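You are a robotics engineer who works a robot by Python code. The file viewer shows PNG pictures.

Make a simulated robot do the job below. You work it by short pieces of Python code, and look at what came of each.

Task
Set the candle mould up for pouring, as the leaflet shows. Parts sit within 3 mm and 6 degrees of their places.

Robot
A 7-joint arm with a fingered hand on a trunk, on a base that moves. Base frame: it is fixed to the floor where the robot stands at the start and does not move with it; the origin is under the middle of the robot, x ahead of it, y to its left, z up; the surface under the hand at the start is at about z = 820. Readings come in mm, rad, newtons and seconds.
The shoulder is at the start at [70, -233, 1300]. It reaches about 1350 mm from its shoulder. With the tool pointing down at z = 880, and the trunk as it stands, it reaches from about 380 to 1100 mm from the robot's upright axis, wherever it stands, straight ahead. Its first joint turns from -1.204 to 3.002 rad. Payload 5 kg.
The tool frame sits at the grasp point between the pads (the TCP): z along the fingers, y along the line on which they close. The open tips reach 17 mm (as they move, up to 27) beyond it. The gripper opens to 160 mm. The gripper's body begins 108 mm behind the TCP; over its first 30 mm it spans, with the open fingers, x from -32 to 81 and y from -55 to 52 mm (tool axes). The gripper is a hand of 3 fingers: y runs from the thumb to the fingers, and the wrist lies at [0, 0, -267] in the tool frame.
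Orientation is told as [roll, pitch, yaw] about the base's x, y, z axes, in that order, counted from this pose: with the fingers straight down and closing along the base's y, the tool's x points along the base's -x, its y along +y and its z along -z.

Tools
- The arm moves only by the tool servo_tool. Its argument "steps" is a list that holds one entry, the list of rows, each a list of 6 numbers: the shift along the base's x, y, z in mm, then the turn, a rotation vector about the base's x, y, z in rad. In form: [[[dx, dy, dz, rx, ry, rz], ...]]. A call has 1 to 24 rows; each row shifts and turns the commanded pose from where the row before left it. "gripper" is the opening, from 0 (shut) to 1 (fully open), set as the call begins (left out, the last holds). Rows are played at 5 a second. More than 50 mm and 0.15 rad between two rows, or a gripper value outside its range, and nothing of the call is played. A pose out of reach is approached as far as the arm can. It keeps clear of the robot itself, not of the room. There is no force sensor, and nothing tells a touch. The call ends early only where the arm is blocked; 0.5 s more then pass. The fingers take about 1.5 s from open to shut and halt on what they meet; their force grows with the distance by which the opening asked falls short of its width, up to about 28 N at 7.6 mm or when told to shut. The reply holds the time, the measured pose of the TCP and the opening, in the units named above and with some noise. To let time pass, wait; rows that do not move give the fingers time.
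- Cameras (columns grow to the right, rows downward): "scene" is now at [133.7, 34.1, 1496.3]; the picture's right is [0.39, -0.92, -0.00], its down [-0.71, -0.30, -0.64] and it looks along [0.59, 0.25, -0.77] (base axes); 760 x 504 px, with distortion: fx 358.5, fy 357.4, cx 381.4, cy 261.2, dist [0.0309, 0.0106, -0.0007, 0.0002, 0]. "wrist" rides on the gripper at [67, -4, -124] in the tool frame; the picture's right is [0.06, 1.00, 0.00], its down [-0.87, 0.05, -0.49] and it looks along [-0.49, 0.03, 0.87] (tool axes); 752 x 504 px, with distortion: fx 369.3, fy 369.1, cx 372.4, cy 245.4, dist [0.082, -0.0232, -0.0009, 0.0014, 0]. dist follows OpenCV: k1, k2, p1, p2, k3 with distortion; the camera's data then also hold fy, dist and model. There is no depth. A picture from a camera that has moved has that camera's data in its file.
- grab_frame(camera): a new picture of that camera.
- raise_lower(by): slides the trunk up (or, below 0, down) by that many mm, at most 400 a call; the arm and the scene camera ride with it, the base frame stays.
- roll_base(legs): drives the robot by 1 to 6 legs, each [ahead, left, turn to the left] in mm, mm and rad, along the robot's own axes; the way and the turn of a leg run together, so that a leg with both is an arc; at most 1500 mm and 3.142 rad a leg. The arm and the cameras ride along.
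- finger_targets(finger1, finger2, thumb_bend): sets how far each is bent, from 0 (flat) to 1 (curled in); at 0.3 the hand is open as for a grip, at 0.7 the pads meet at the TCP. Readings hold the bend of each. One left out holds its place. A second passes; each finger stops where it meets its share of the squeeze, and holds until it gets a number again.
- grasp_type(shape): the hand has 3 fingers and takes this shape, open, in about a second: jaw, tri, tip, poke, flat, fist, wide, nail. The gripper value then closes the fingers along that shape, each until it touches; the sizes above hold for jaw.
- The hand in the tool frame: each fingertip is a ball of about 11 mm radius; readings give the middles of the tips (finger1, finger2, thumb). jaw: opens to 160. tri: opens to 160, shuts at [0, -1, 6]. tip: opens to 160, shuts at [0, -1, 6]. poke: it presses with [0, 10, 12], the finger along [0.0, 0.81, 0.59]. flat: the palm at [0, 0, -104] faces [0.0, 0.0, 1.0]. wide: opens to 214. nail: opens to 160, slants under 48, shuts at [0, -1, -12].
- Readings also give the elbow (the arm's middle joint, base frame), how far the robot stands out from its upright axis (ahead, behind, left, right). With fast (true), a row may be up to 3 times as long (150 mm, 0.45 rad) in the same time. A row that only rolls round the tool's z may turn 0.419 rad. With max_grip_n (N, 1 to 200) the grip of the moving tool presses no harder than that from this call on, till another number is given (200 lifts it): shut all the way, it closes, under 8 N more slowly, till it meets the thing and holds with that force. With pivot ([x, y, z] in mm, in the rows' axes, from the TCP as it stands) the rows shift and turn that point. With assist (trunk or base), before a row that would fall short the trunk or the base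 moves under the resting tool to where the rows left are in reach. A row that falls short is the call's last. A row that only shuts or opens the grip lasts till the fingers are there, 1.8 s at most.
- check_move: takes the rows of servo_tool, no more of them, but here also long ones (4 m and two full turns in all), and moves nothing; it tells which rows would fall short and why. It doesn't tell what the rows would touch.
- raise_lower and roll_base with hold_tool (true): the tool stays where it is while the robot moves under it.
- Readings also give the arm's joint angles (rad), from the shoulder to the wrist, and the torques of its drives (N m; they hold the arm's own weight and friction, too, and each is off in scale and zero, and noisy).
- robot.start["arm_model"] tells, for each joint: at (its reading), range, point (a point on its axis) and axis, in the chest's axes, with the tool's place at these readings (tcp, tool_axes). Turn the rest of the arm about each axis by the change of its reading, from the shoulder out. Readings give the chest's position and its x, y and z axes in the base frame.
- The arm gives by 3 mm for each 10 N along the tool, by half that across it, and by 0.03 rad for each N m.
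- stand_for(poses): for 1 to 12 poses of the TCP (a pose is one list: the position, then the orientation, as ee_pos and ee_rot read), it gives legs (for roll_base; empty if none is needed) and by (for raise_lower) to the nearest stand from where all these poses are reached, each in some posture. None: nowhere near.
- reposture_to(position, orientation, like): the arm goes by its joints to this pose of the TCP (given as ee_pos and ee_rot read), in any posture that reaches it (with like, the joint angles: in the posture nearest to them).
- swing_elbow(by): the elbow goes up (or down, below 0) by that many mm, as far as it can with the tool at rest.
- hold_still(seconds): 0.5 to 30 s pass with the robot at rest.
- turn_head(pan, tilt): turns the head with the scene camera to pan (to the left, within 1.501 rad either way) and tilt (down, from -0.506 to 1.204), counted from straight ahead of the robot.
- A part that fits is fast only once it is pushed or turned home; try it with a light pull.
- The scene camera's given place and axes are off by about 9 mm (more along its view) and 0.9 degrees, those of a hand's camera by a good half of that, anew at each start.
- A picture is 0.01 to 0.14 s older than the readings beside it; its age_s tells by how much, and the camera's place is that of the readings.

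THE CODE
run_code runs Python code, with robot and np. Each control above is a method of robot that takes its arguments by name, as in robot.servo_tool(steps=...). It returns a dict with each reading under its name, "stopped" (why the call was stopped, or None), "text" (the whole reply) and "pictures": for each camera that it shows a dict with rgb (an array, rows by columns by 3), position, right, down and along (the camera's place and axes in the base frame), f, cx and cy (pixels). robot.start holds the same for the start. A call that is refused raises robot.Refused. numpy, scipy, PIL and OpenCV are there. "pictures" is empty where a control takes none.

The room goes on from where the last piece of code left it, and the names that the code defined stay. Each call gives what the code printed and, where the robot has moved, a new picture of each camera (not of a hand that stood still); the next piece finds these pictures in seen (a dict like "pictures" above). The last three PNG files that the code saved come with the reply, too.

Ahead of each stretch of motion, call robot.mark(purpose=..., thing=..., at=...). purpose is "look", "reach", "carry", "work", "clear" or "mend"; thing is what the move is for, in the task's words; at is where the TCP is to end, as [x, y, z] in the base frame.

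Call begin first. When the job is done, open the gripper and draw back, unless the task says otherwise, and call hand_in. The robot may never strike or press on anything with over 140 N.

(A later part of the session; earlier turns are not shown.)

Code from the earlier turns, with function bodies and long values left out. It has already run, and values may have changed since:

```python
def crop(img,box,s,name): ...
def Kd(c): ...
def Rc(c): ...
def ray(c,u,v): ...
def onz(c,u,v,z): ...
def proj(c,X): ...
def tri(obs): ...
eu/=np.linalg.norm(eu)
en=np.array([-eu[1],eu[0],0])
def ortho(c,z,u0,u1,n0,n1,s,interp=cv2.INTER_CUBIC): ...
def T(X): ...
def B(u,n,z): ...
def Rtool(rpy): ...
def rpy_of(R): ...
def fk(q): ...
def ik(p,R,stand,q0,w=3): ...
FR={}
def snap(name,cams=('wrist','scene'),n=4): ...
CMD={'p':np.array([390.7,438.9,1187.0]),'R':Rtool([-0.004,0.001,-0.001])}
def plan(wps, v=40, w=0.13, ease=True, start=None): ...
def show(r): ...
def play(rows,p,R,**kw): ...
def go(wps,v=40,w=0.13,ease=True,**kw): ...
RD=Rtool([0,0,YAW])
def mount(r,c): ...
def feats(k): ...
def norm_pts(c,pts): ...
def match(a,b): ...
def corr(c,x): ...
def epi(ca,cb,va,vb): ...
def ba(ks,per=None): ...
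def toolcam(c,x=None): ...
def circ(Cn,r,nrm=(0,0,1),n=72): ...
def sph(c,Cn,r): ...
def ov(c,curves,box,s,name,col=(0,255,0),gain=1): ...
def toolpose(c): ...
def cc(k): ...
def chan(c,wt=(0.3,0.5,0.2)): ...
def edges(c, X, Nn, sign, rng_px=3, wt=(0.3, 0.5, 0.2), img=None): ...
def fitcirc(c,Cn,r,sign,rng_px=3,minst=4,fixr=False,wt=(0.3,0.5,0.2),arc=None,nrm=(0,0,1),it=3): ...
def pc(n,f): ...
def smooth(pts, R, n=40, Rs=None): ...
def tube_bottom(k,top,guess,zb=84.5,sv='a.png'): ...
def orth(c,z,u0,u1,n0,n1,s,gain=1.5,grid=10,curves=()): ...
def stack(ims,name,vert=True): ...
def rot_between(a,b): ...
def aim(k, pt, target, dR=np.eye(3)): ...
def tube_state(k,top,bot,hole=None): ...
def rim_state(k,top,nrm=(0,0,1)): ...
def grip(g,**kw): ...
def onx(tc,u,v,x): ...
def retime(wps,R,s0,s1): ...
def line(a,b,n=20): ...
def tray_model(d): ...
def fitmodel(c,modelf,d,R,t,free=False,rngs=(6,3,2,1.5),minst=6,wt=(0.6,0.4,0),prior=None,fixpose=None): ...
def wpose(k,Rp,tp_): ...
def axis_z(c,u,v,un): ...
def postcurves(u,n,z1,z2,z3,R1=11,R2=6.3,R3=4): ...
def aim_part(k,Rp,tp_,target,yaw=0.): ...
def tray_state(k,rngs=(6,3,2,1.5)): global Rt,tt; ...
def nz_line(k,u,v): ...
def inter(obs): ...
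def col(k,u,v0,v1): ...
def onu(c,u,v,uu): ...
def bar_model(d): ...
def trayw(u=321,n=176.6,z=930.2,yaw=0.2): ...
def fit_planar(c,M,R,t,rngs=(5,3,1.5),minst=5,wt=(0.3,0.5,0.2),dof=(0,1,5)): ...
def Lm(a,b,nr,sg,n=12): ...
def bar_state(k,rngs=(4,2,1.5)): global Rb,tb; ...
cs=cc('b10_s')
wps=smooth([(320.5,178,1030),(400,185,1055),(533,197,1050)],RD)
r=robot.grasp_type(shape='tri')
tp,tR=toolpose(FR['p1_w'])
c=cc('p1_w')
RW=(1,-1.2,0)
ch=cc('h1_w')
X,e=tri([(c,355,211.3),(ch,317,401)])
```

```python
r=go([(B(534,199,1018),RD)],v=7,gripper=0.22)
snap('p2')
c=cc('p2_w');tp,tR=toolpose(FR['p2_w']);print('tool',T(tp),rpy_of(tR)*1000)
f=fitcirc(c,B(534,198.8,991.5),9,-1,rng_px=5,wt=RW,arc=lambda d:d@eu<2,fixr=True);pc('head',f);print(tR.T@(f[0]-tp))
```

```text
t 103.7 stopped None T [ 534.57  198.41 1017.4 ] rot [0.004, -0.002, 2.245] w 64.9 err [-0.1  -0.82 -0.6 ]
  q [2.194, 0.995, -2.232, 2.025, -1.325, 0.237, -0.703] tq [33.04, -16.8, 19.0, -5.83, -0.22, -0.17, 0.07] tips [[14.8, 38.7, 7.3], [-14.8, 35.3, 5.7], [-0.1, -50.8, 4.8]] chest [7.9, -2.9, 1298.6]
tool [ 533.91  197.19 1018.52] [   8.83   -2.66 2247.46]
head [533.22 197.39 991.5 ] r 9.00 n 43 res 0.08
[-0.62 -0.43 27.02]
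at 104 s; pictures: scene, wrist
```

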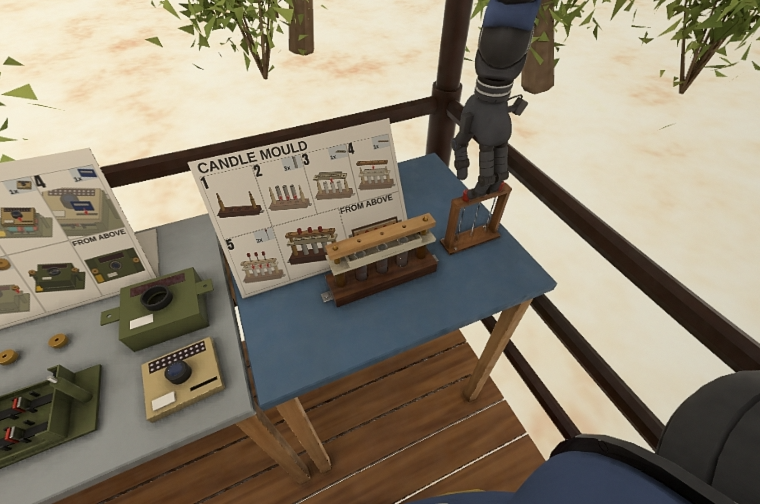

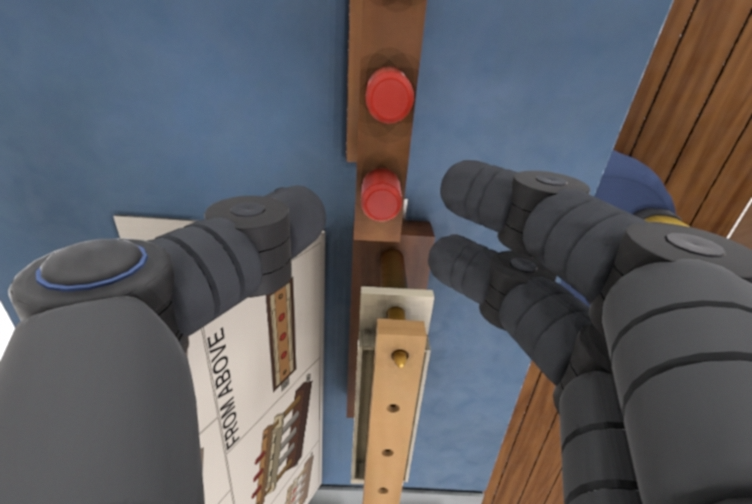

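```python
tc=toolcam(FR['t7_w'])
def ony(tc,u,v,y):
    o,d=ray(tc,u,v);return o+d*(y-o[1])/d[1]
print(ony(tc,454.3,187.5,24.4),ony(tc,441,259.5,24.4),ony(tc,328,219,-22))
r=robot.hold_still(seconds=0.5);show(r)
snap('p3')
tc=toolcam(FR['p3_w'])
ov(tc,[sph(tc,t,11) for t in r['fingertips']],(240,130,560,320),4,'a.png',gain=1.5)
c=cc('p3_w');tp,tR=toolpose(FR['p3_w']);print('tool',T(tp),rpy_of(tR)*1000)
f=fitcirc(c,B(534,198.8,991),9,-1,rng_px=5,wt=RW,arc=lambda d:d@eu<2,fixr=True);pc('head',f);print(tR.T@(f[0]-tp))
```

```text
[15.77 24.4   5.03] [-14.68  24.4    4.58] [ -3.35 -22.    11.87]
t 104.7 stopped None T [ 534.49  198.47 1017.6 ] rot [0.004, -0.002, 2.245] w 32.9 err [-0.1  -0.72 -0.4 ]
  q [2.194, 0.995, -2.232, 2.025, -1.325, 0.237, -0.703] tq [33.72, -18.69, 17.49, -3.78, -0.19, -0.14, -0.07] tips [[15.4, 23.0, 5.2], [-14.7, 23.5, 4.5], [0.5, -24.3, 3.2]] chest [7.8, -3.0, 1298.6]
tool [ 533.95  197.24 1018.52] [   8.72   -2.63 2247.51]
head [533.05 197.41 991.  ] r 9.00 n 43 res 0.05
[-0.83 -0.41 27.52]
at 105 s; pictures: scene, wrist, a.png
```

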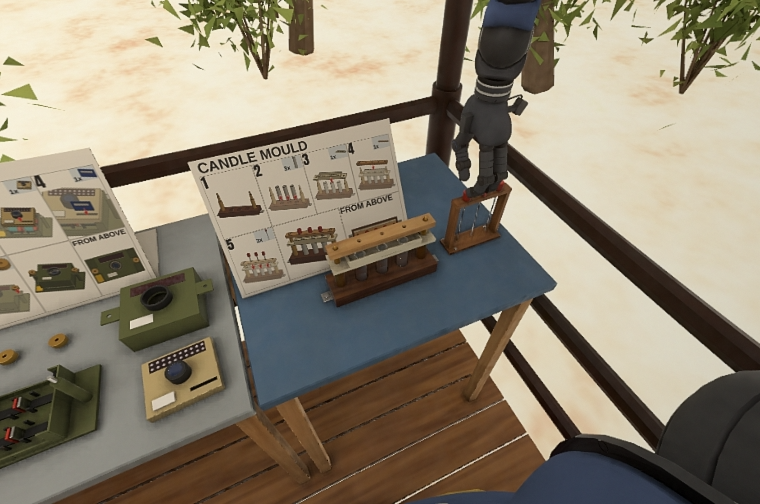

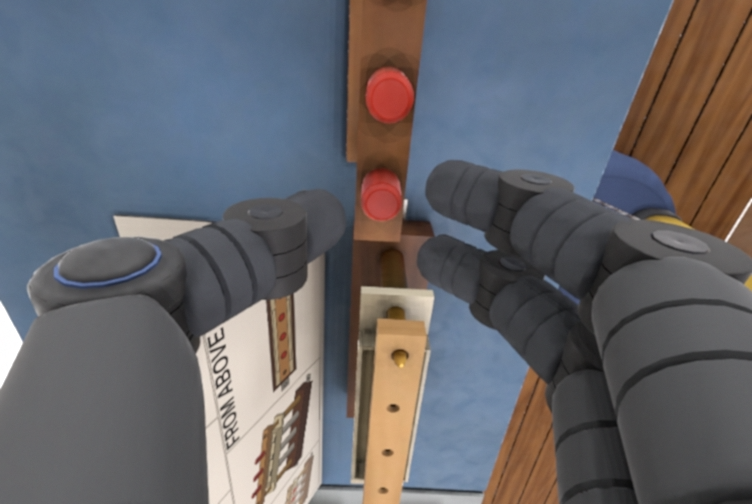

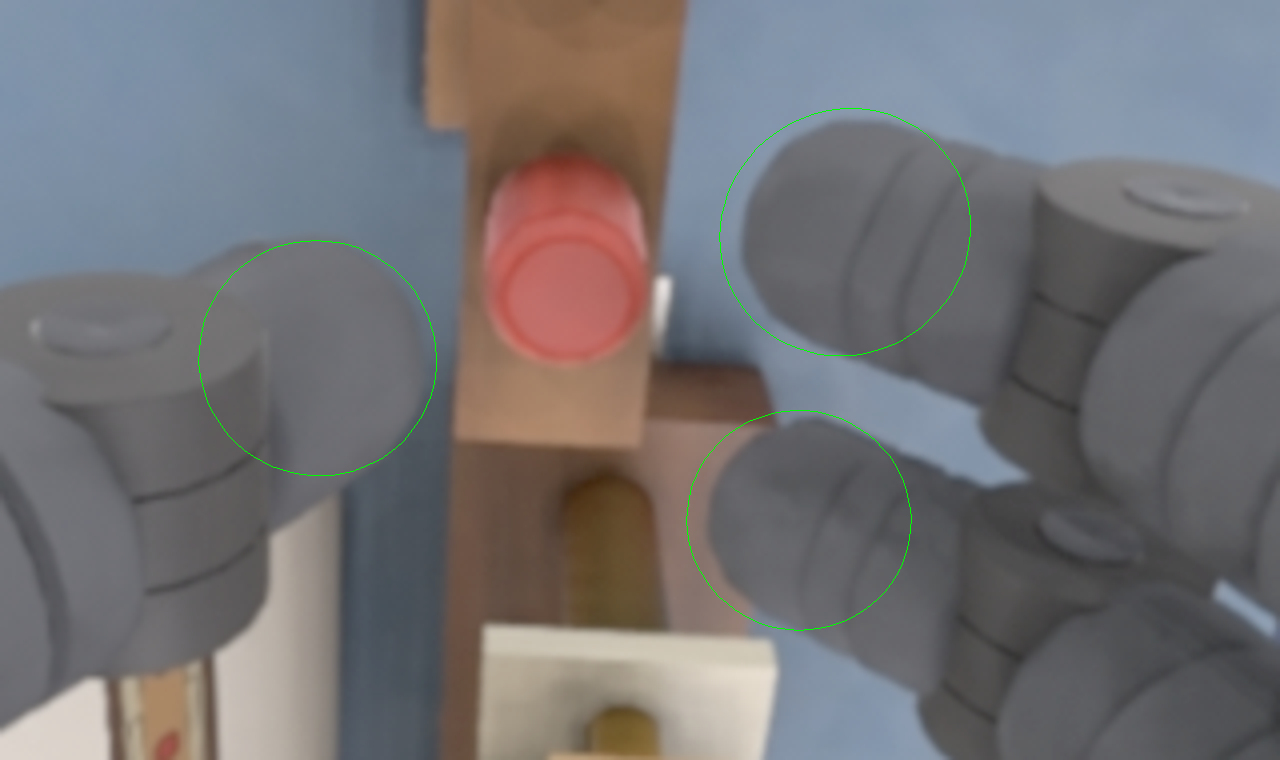

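```python
p,R=aim('p3_w',np.array([0,4.5,-3.0]),f[0])
r=go([(p+[0,0,14],R),(p,R)],v=10)
def head_state(k,guess,sv=None):
    tc=toolcam(FR[k]);tp,tR=toolpose(FR[k])
    f=fitcirc(tc,guess,9,-1,rng_px=6,wt=RW,arc=lambda d:d[:,0]<1,fixr=False)
    X=tc['position']+(f[0]-tc['position'])*9/f[1]
    f2=fitcirc(tc,f[0],9,-1,rng_px=2,wt=RW,arc=lambda d:d[:,0]<1,fixr=True)
    print('tool',T(tp),rpy_of(tR)*1000,'head(fixed z)',f2[0],'free',X,f[1:],'world',T(tp+tR@f2[0]))
    if sv: ov(tc,[circ(f2[0],9)],(300,120,480,300),5,sv,gain=1.3)
    return f2[0]
snap('p4',n=2);h=head_state('p4_w',np.array([0,4.5,-3.]),'a.png')
```

```text
t 106.0 stopped None T [533.29 203.68 986.2 ] rot [0.004, -0.002, 2.245] w 35.4 err [ 0.14 -0.13 -1.25]
  q [2.154, 0.984, -2.253, 2.014, -1.281, 0.204, -0.702] tq [32.52, -17.57, 18.58, -4.5, -0.15, -0.15, -0.05] tips [[15.6, 28.1, 7.0], [-15.1, 28.3, 5.4], [0.2, -30.3, 5.2]] chest [8.9, -3.6, 1299.2]
tool [533.04 201.26 987.8 ] [   9.13   -2.43 2247.9 ] head(fixed z) [-0.14  4.56 -3.  ] free [-0.86  4.7  -1.84] (np.float64(8.913416896444954), 39, 0.07627371088994117) world [532.9  196.72 990.85]
at 106 s; pictures: scene, wrist, a.png
```

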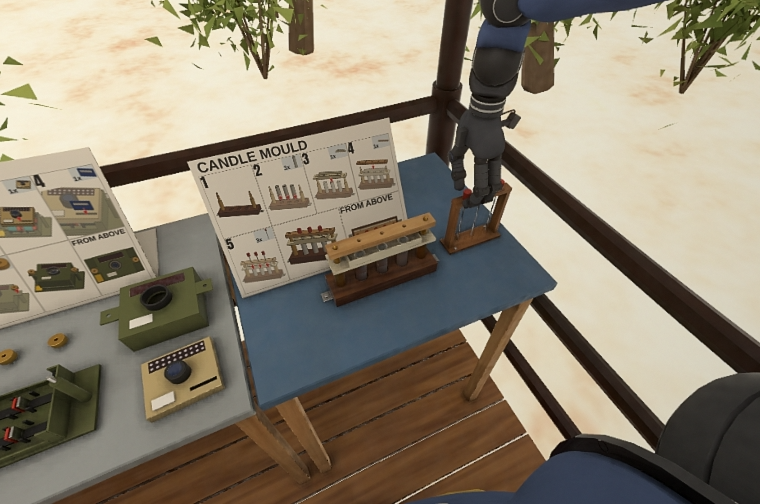

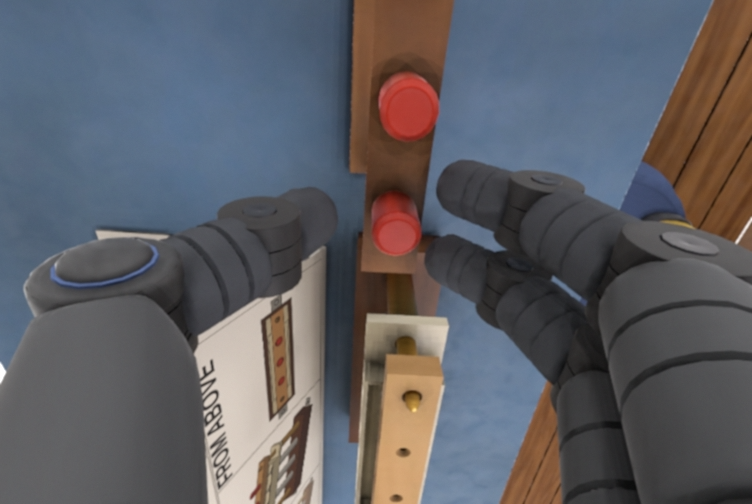

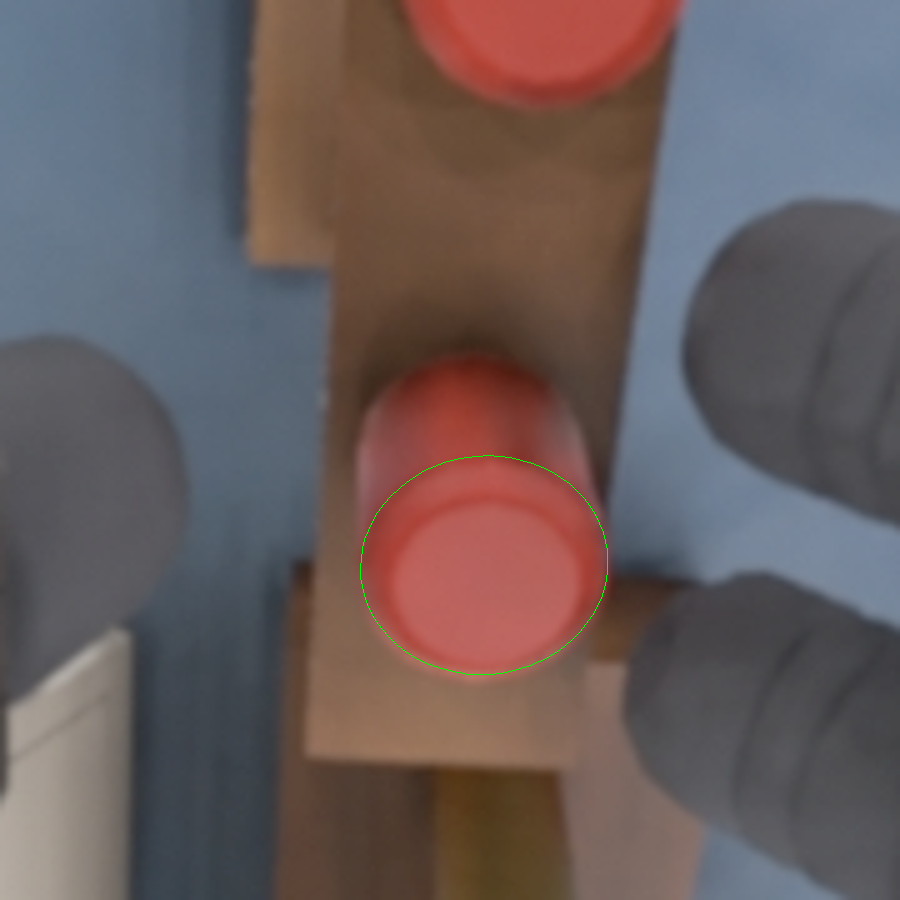

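```python
grip(0.0,max_grip_n=6)
r=robot.hold_still(seconds=0.5);show(r)
snap('p5',n=2);h=head_state('p5_w',h,'a.png')
```

```text
t 107.7 stopped None T [533.49 202.49 987.6 ] rot [0.007, -0.002, 2.246] w 8.4 err [-0.66 -1.03  0.15]
  q [2.155, 0.984, -2.253, 2.014, -1.281, 0.204, -0.702] tq [33.78, -17.82, 19.08, -5.93, 0.47, -0.72, -0.03] tips [[14.9, 16.8, 6.9], [-14.7, 17.3, 6.7], [-0.8, -12.9, 3.9]] chest [8.4, -3.8, 1299.2]
t 108.2 stopped None T [533.41 202.55 987.6 ] rot [0.007, -0.002, 2.246] w 8.4 err [-0.66 -0.93  0.15]
  q [2.154, 0.984, -2.253, 2.014, -1.281, 0.206, -0.702] tq [33.55, -15.91, 20.85, -7.39, 0.56, -0.66, 0.17] tips [[14.9, 16.8, 6.9], [-14.7, 17.3, 6.7], [-0.8, -12.9, 3.9]] chest [7.4, -1.9, 1298.8]
tool [533.06 200.44 988.1 ] [  10.25   -2.22 2248.48] head(fixed z) [-0.77  7.88 -3.  ] free [-2.6   8.27 -0.03] (np.float64(8.782055134877591), 39, 0.047846759335039124) world [532.3  192.59 991.18]
at 108 s; pictures: scene, wrist, a.png
```

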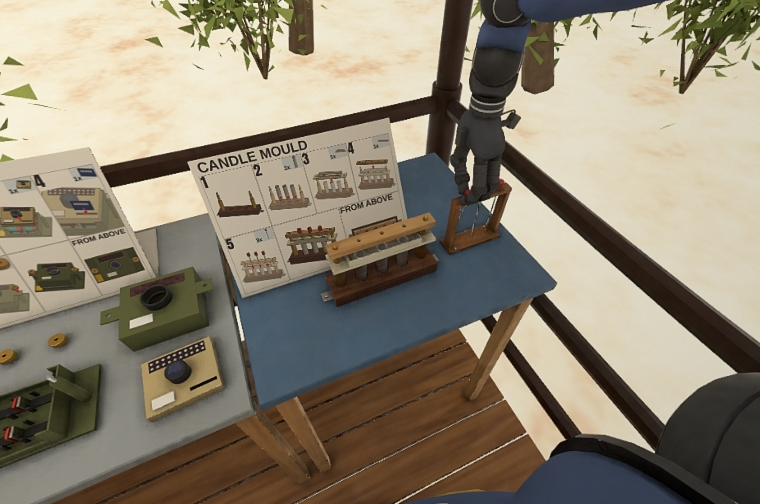

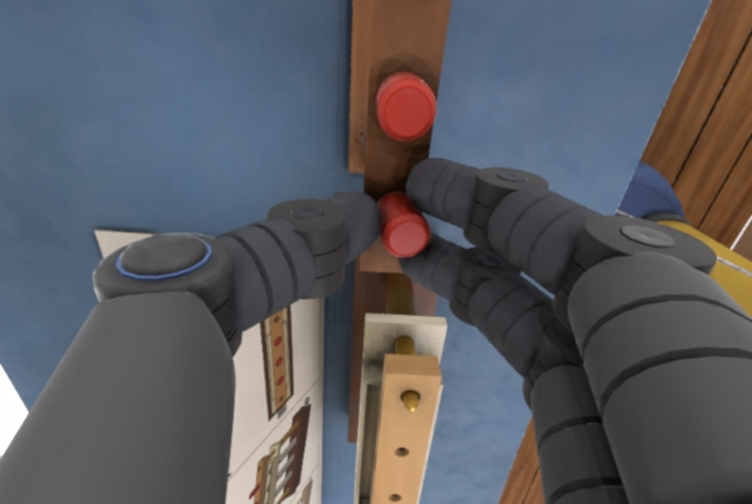

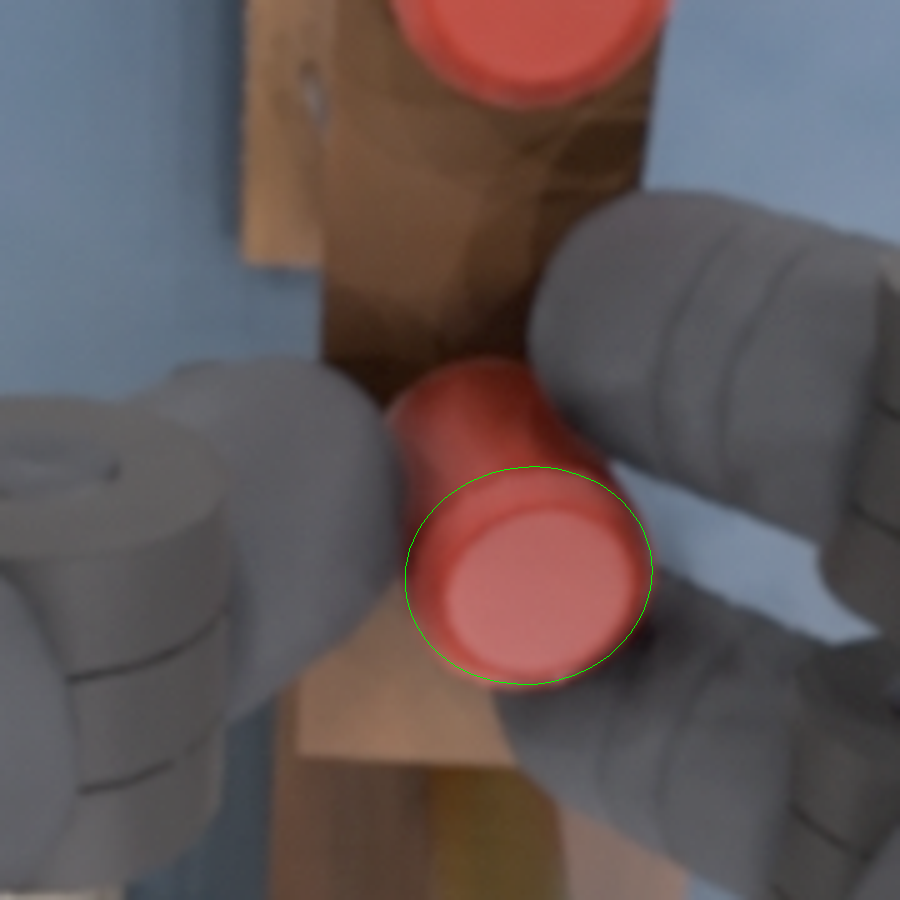

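```python
robot.mark(purpose="mend",thing="wick pin",at=(CMD['p']+[0,0,3.5]).tolist())
r=go([(CMD['p']+[0,0,3.5]+0.5*en,CMD['R'])],v=2)
r=robot.hold_still(seconds=0.5);show(r)
snap('p6',n=2);h=head_state('p6_w',h,'a.png')
crop(FR['p6_s']['rgb'],(435,170,525,260),10,'c.png')
```

```text
t 109.4 stopped None T [532.66 204.32 990.8 ] rot [0.005, -0.002, 2.245] w 7.9 err [-0.15  0.45 -0.15]
  q [2.159, 0.984, -2.25, 2.012, -1.286, 0.208, -0.703] tq [34.95, -16.29, 18.95, -4.74, -0.26, -0.23, 0.1] tips [[14.9, 15.3, 6.3], [-14.6, 15.2, 5.6], [-0.8, -12.9, 3.9]] chest [7.8, -1.7, 1298.8]
t 109.9 stopped None T [532.73 204.26 990.7 ] rot [0.005, -0.002, 2.245] w 8.1 err [-0.15  0.35 -0.25]
  q [2.159, 0.984, -2.25, 2.012, -1.286, 0.209, -0.703] tq [32.21, -17.32, 18.66, -4.2, -0.24, -0.27, -0.13] tips [[14.9, 15.3, 6.3], [-14.6, 15.2, 5.6], [-0.8, -12.9, 3.9]] chest [7.8, -1.7, 1298.8]
tool [533.09 203.87 991.42] [   6.46   -2.92 2246.88] head(fixed z) [-0.78  7.58 -3.  ] free [-2.82  7.99  0.36] (np.float64(8.754306708386931), 40, 0.1040533023288166) world [532.3  196.32 994.48]
at 110 s; pictures: scene, wrist, a.png, c.png
```

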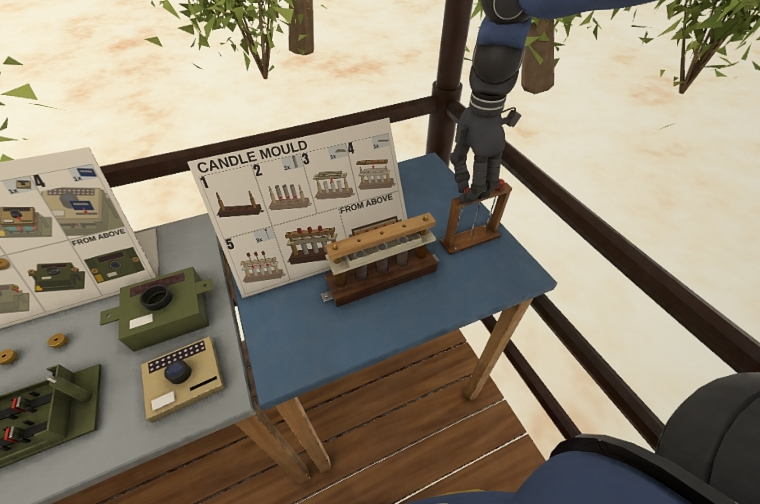

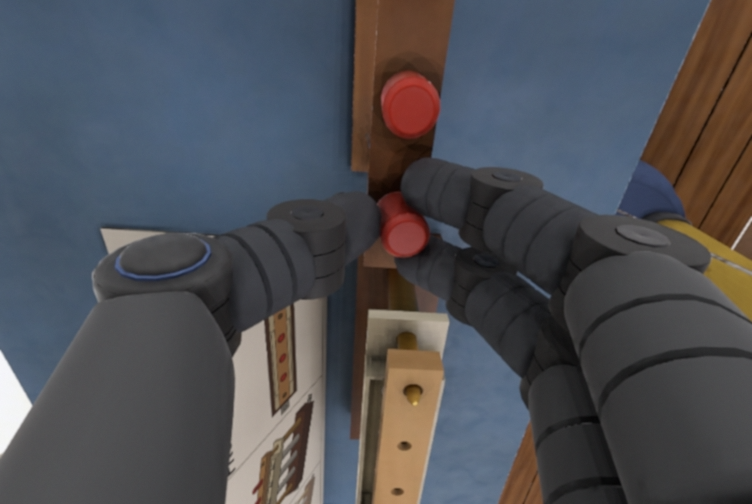

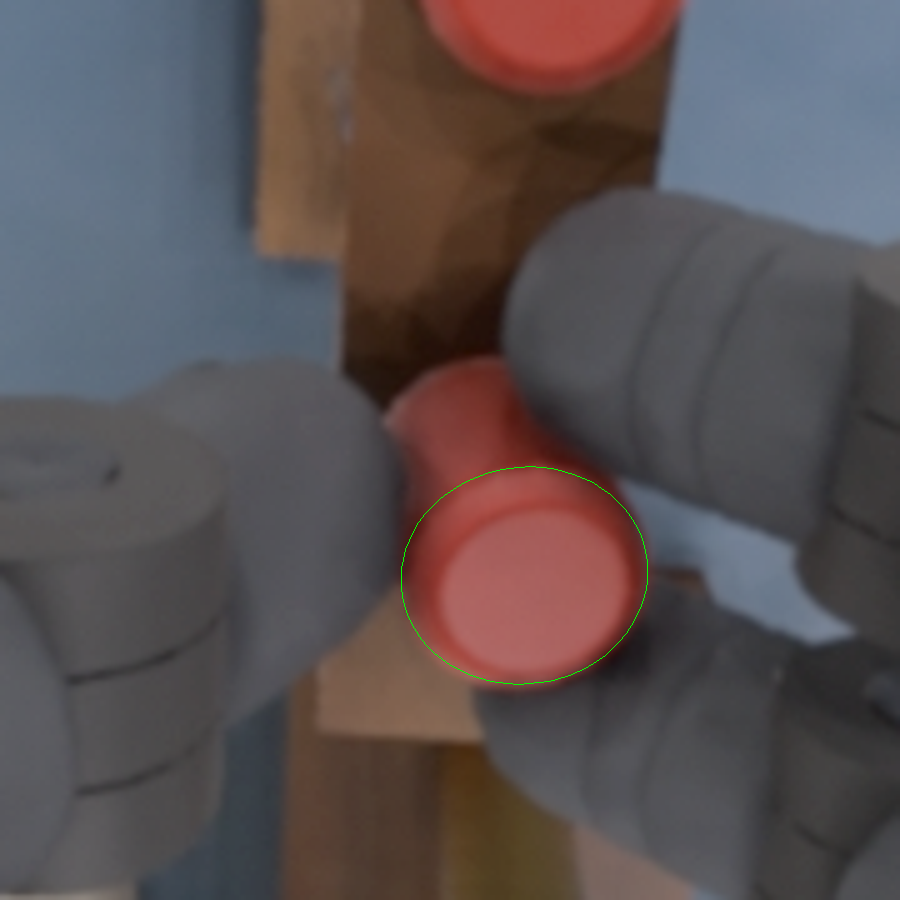

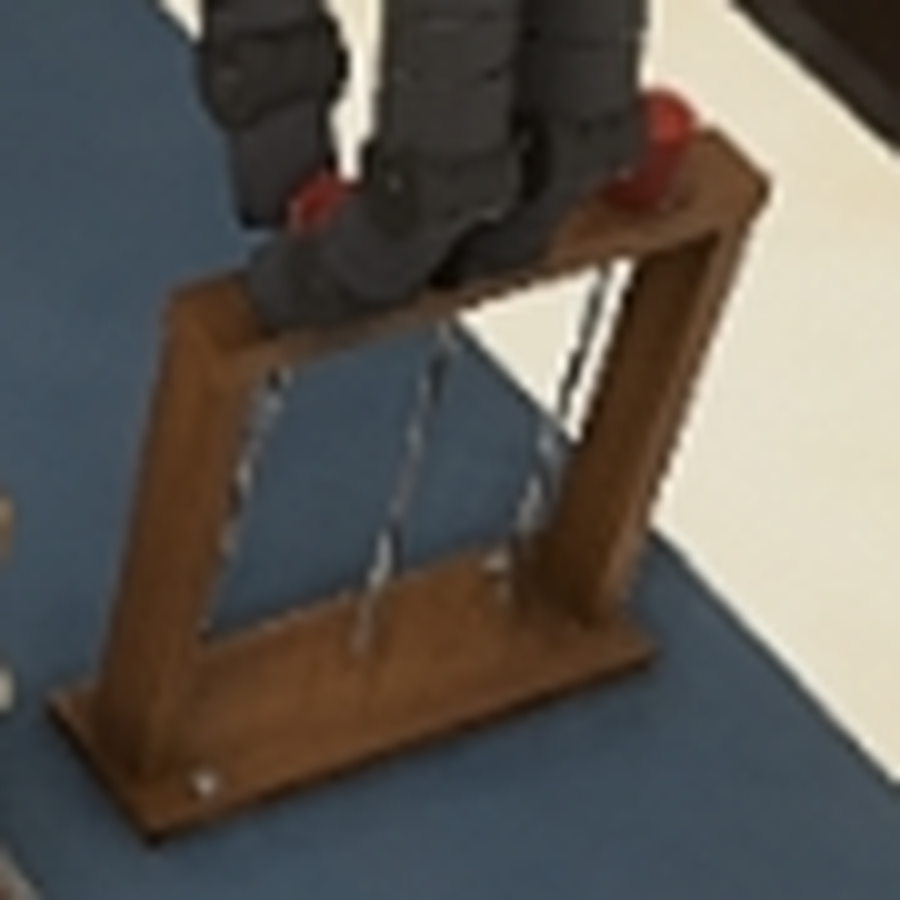

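```python
robot.mark(purpose="carry",thing="wick pin",at=B(271,184,991).tolist())
r=go([(CMD['p']+[0,0,60]+0.3*eu,CMD['R'])],v=7)
snap('p7',n=3);h=head_state('p7_w',h,'a.png')
crop(FR['p7_s']['rgb'],(435,150,525,260),10,'c.png')
```

```text
t 112.3 stopped None T [ 533.78  203.8  1050.4 ] rot [0.005, -0.004, 2.245] w 8.5 err [-0.04 -0.51 -0.55]
  q [2.236, 0.983, -2.218, 2.007, -1.36, 0.286, -0.714] tq [31.97, -19.74, 17.18, -6.41, -0.16, -0.11, 0.0] tips [[14.9, 15.3, 6.3], [-14.6, 15.2, 5.6], [-0.8, -12.9, 3.9]] chest [7.6, -1.8, 1299.2]
tool [ 534.04  203.65 1050.81] [   7.22   -1.14 2245.67] head(fixed z) [-0.88  7.22 -3.  ] free [-1.33  7.31 -2.28] (np.float64(8.945959788876147), 39, 0.08342329781740787) world [ 533.13  196.45 1053.86]
at 112 s; pictures: scene, wrist, a.png, c.png
```

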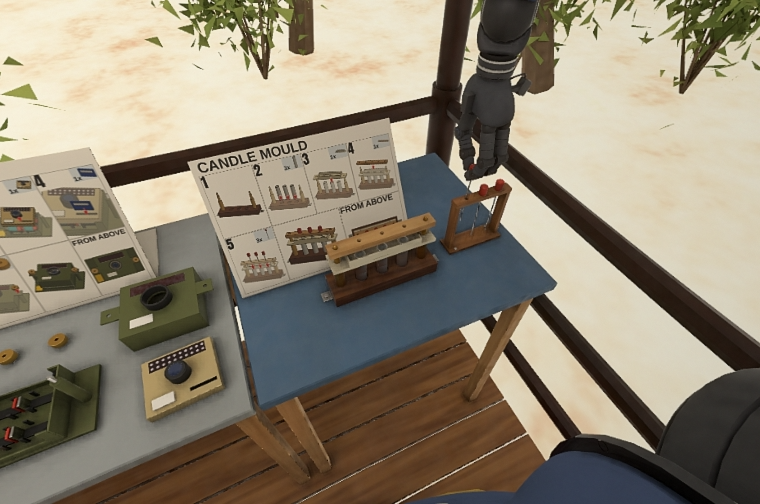

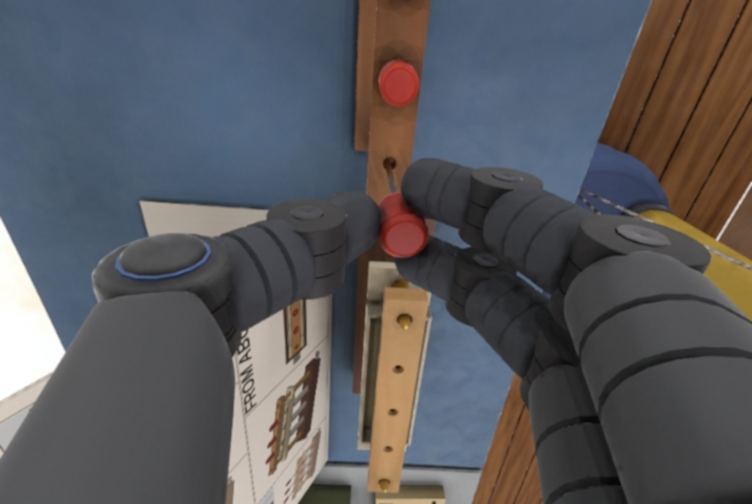

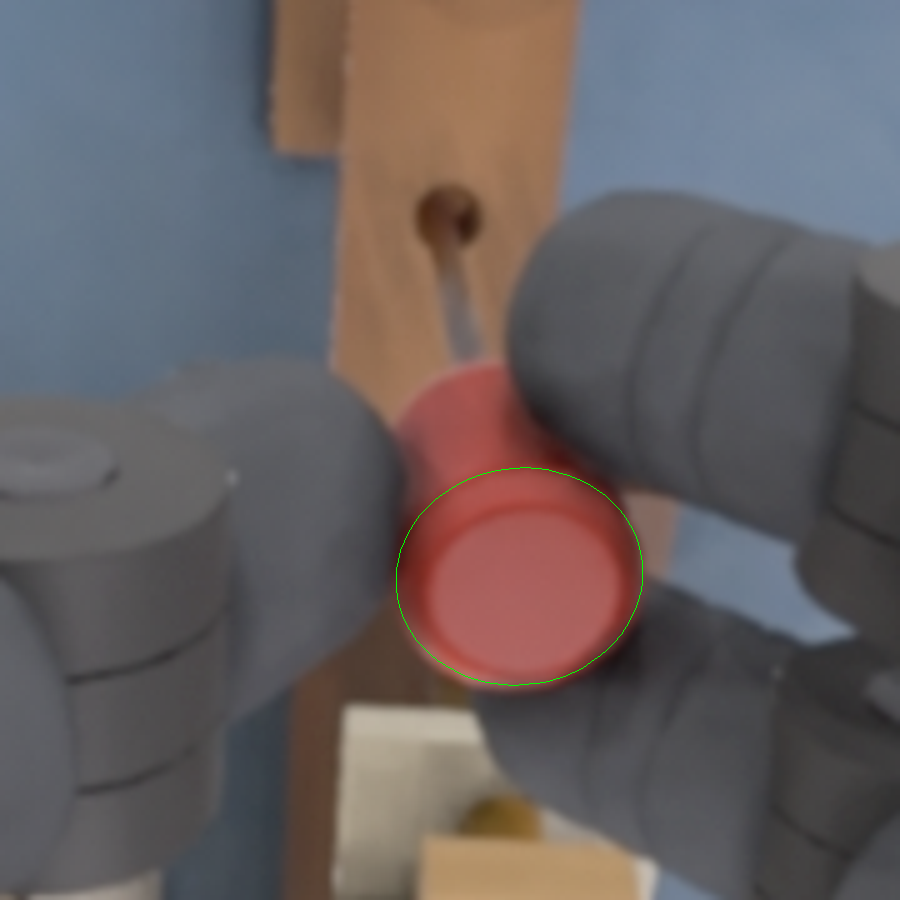

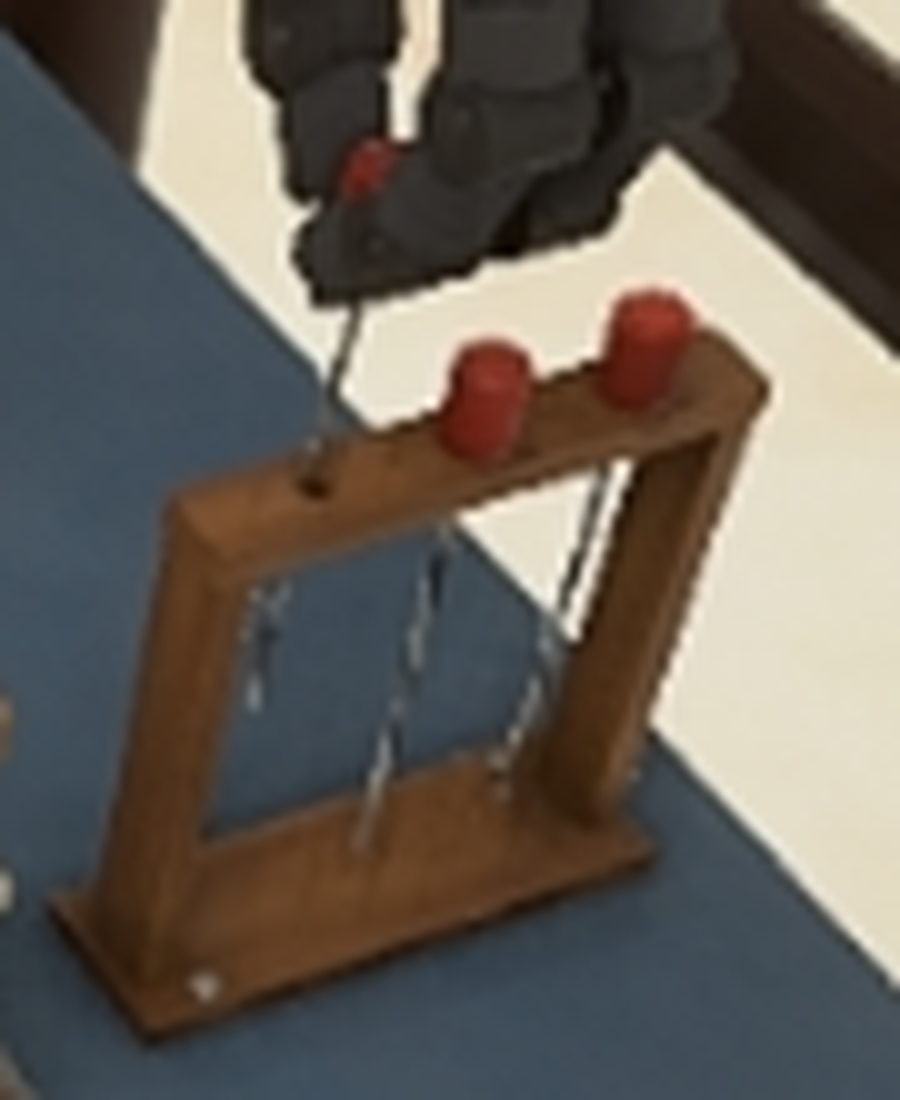

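```python
cs=cc('p7_s')
print(axis_z(cs,470.7,235.2,(575,197.5)),axis_z(cs,459.7,220.3,(533,198.5)),axis_z(cs,483.7,185.8,(575,197.5)))
print(T(tri([(cc('h1_w'),158,186),(cs,484.5,229.5)])[0]))
crop(FR['h1_w']['rgb'],(90,150,350,420),4,'a.png')
crop(FR['h2_w']['rgb'],(0,150,350,504),3,'b.png')
```

```text
[576.26 196.32 836.7 ] [532.71 198.75 903.82] [575.41 197.11 993.14]
[657.83 243.56 786.19]
at 112 s; pictures: a.png, b.png
```

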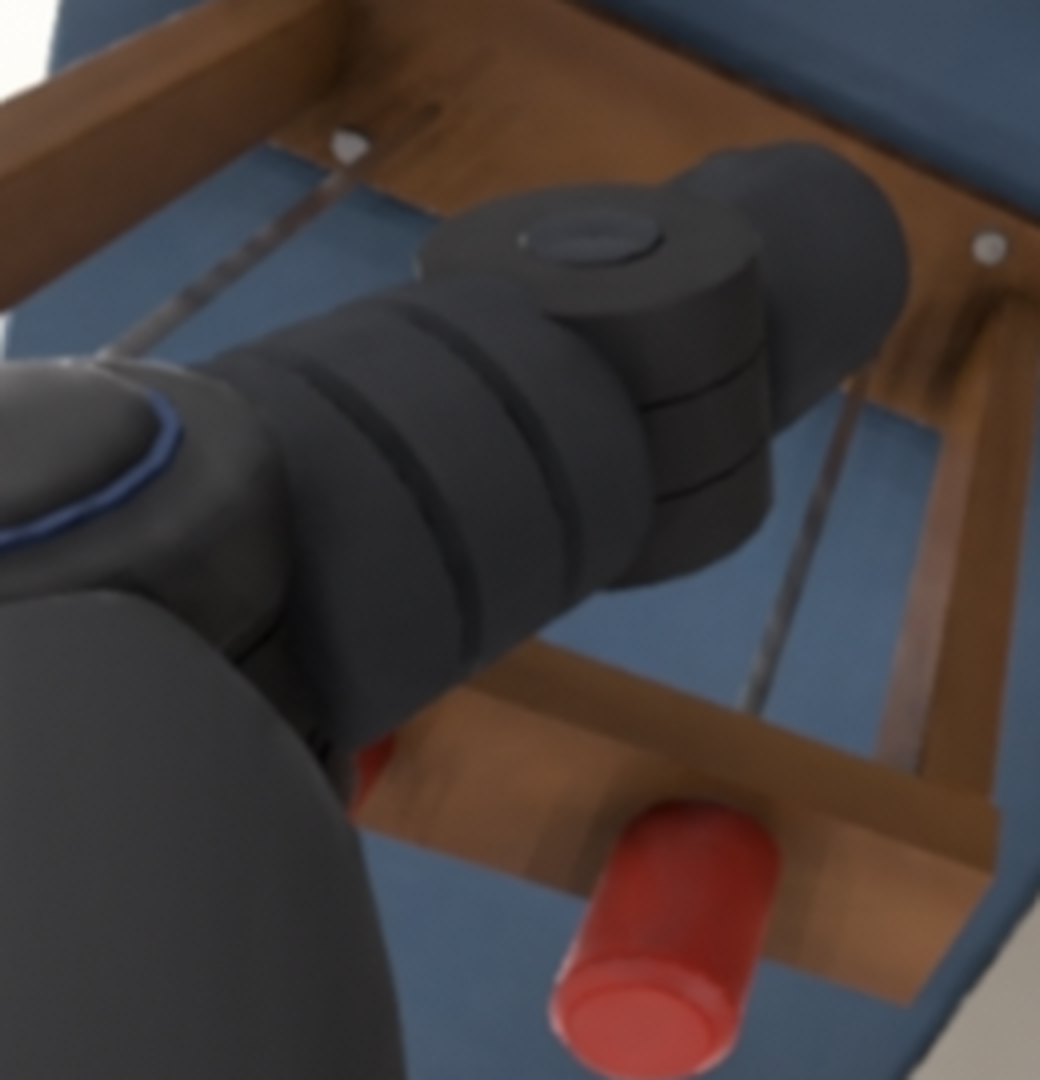

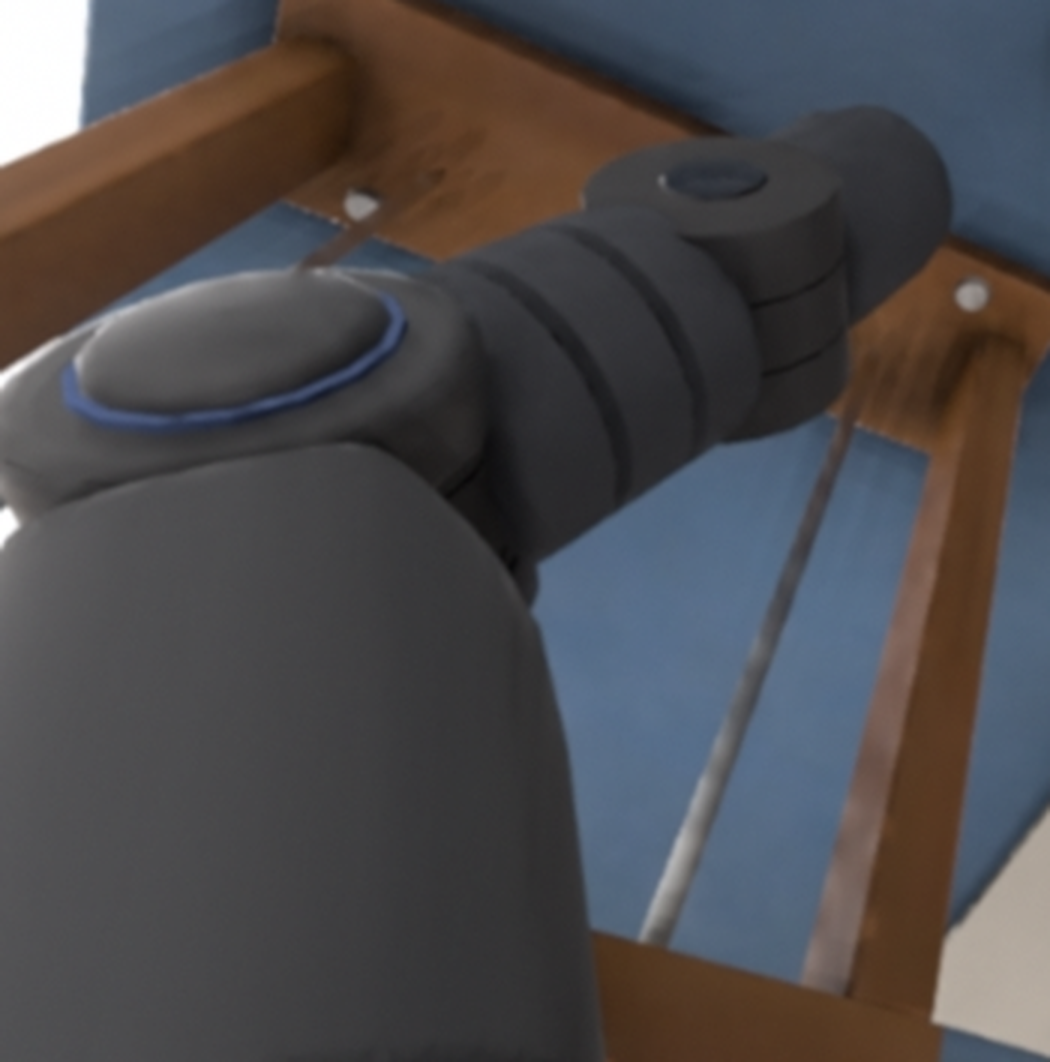

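```python
t0=T(CMD['p'])
r=go([(B(t0[0],t0[1],1128),CMD['R'])]+[(B(t0[0]-d,t0[1]-0.08*d,z),CMD['R']) for d,z in [(3,1138),(12,1145),(40,1148)]],v=16)
snap('p8',n=4);h=head_state('p8_w',h)
crop(FR['p8_w']['rgb'],(340,90,450,270),7,'a.png')
crop(FR['p8_s']['rgb'],(420,120,510,230),10,'c.png')
```

```text
t 114.5 stopped None T [ 493.62  200.99 1149.  ] rot [0.005, 0.0, 2.245] w 8.5 err [ 0.16 -0.14  1.  ]
  q [2.438, 0.873, -2.297, 2.021, -1.344, 0.459, -0.651] tq [30.55, -19.16, 17.09, -9.73, -0.23, 0.01, -0.17] tips [[14.9, 15.3, 6.3], [-14.6, 15.2, 5.6], [-0.8, -12.9, 3.9]] chest [8.1, -2.5, 1300.2]
tool [ 494.31  202.32 1148.91] [   7.39    0.28 2247.04] head(fixed z) [-0.89  7.62 -3.  ] free [-2.76  7.98  0.02] (np.float64(8.778494988909612), 39, 0.08556341485049224) world [ 493.41  194.73 1151.97]
at 115 s; pictures: scene, wrist, a.png, c.png
```

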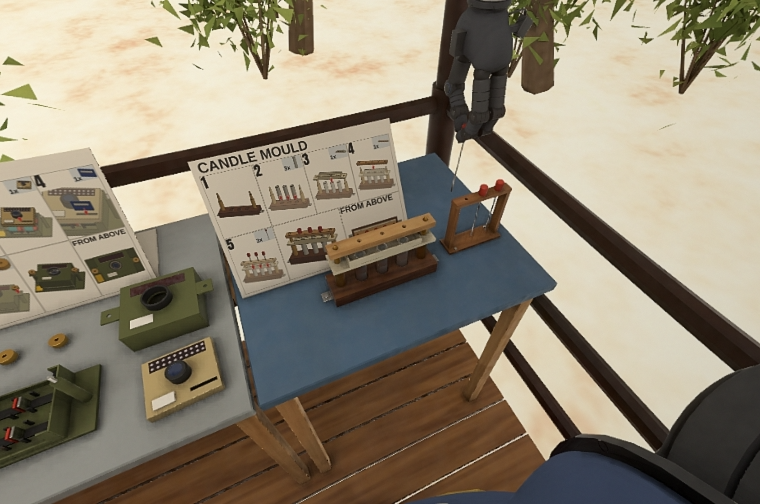

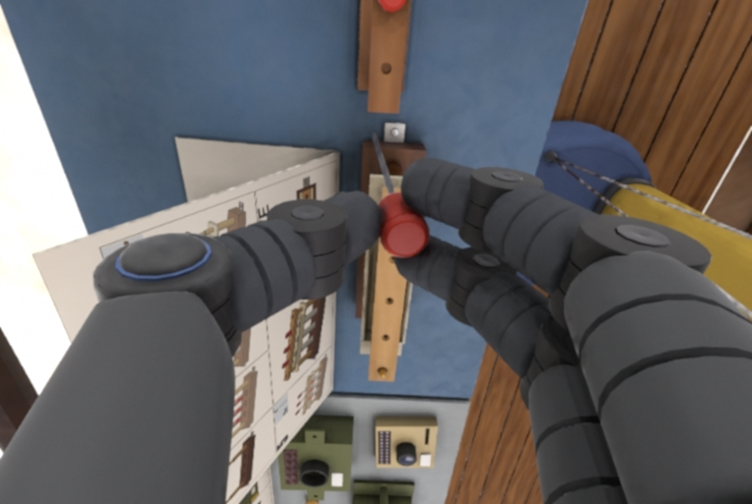

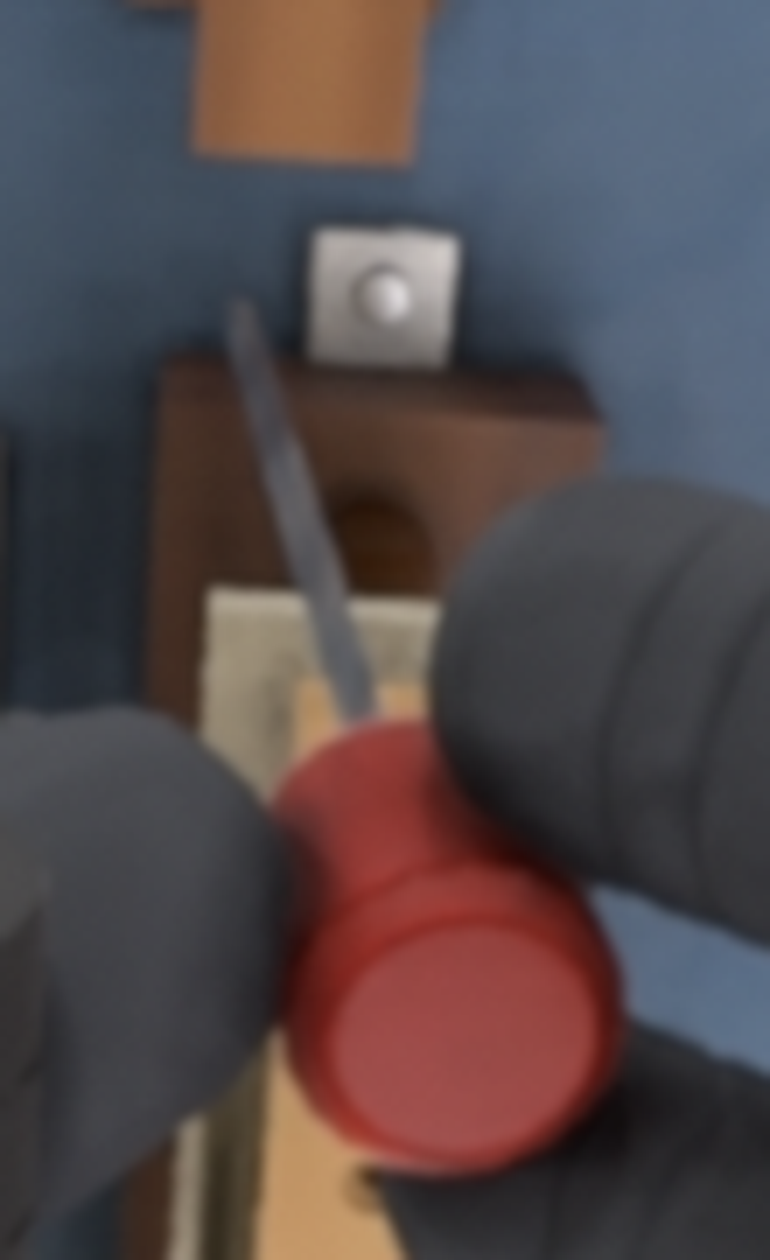

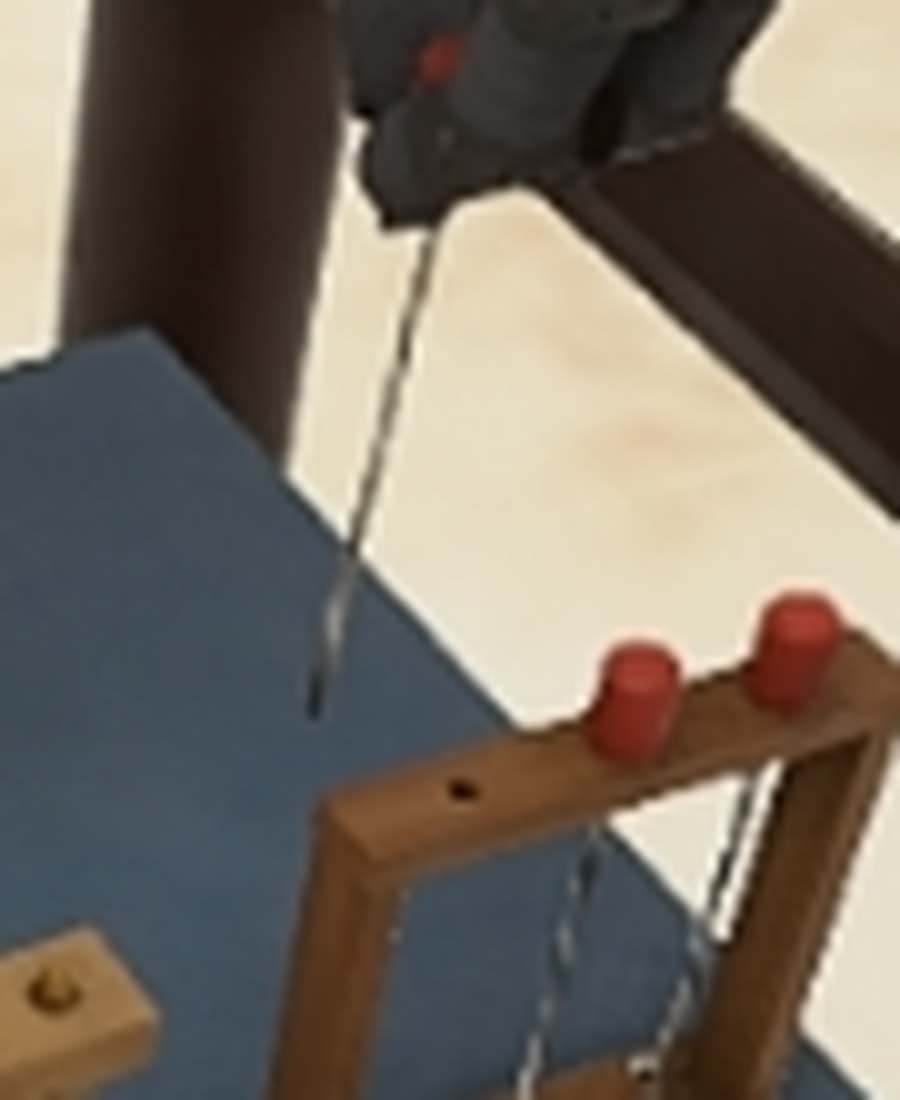

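```python
def shifted(cs,X,px):
    # scene camera moved sideways so that the point X shows at px
    o,d=ray(cs,*px);v=X-o;e=v-d*(v@d);c2=dict(cs);c2['position']=o+e;return c2,e
c=cc('p8_w');tp,tR=toolpose(FR['p8_w'])
Hh=fitcirc(c,onz(c,386,68.3,970.5),3,1,rng_px=2,wt=(1,0,0))[0];print(T(Hh))
cs,e=shifted(cc('p8_s'),Hh,(465.7,198.6));print(e)
X,e=tri([(c,373.7,133.5),(cs,450.9,191.0)]);print(T(X),e)
tip=tR.T@(X-tp);print('tip in tool',tip,'head',h,'len',np.linalg.norm(tip-h))
```

```text
[534.27 199.71 970.5 ]
[0.24 1.47 0.25]
[ 494.85  205.82 1000.64] [0.1, 0.1]
tip in tool [  0.48  -4.6  148.24] head [-0.89  7.62 -3.  ] len 151.74358993251568
at 115 s; pictures: none, as the robot has not moved
```

```python
dR=rot_between(tR@(tip-h),[0,0,-1])
p,R=aim('p8_w',tip,B(271,176.8,983),dR);t1=T(p);print(t1)
wps=smooth([(t1[0]+10,t1[1],1149),tuple(t1)],R)
r=go(retime(wps,R,0.05,0.8),v=30)
r=robot.hold_still(seconds=0.5)
snap('p9',n=4)
c=cc('p9_w');tp,tR=toolpose(FR['p9_w']);print('tip pred',T(tp+tR@tip))
ov(c,[[tp+tR@tip]]+[circ(B(u,176.8,970.5),4.5) for u in (271,321)],(340,50,450,230),7,'a.png')
ov(cc('p9_s'),[[tp+tR@tip]],(325,170,415,280),10,'c.png');
```

```text
[ 270.96  182.78 1130.22]
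t 116.9 stopped None T [ 271.19  184.18 1128.  ] rot [0.076, -0.013, 2.244] w 7.3 err [ 1.23  0.7  -2.22]
  q [2.286, 0.588, -2.087, 2.101, -1.21, 0.532, -0.209] tq [35.8, -7.42, 15.49, -9.78, -0.18, 0.06, -0.31] tips [[15.3, 16.3, 6.9], [-15.1, 16.0, 6.1], [0.2, -12.5, 3.9]] chest [7.5, -0.7, 1300.4]
tip pred [268.59 176.61 980.54]
at 117 s; pictures: scene, wrist, a.png, c.png
```

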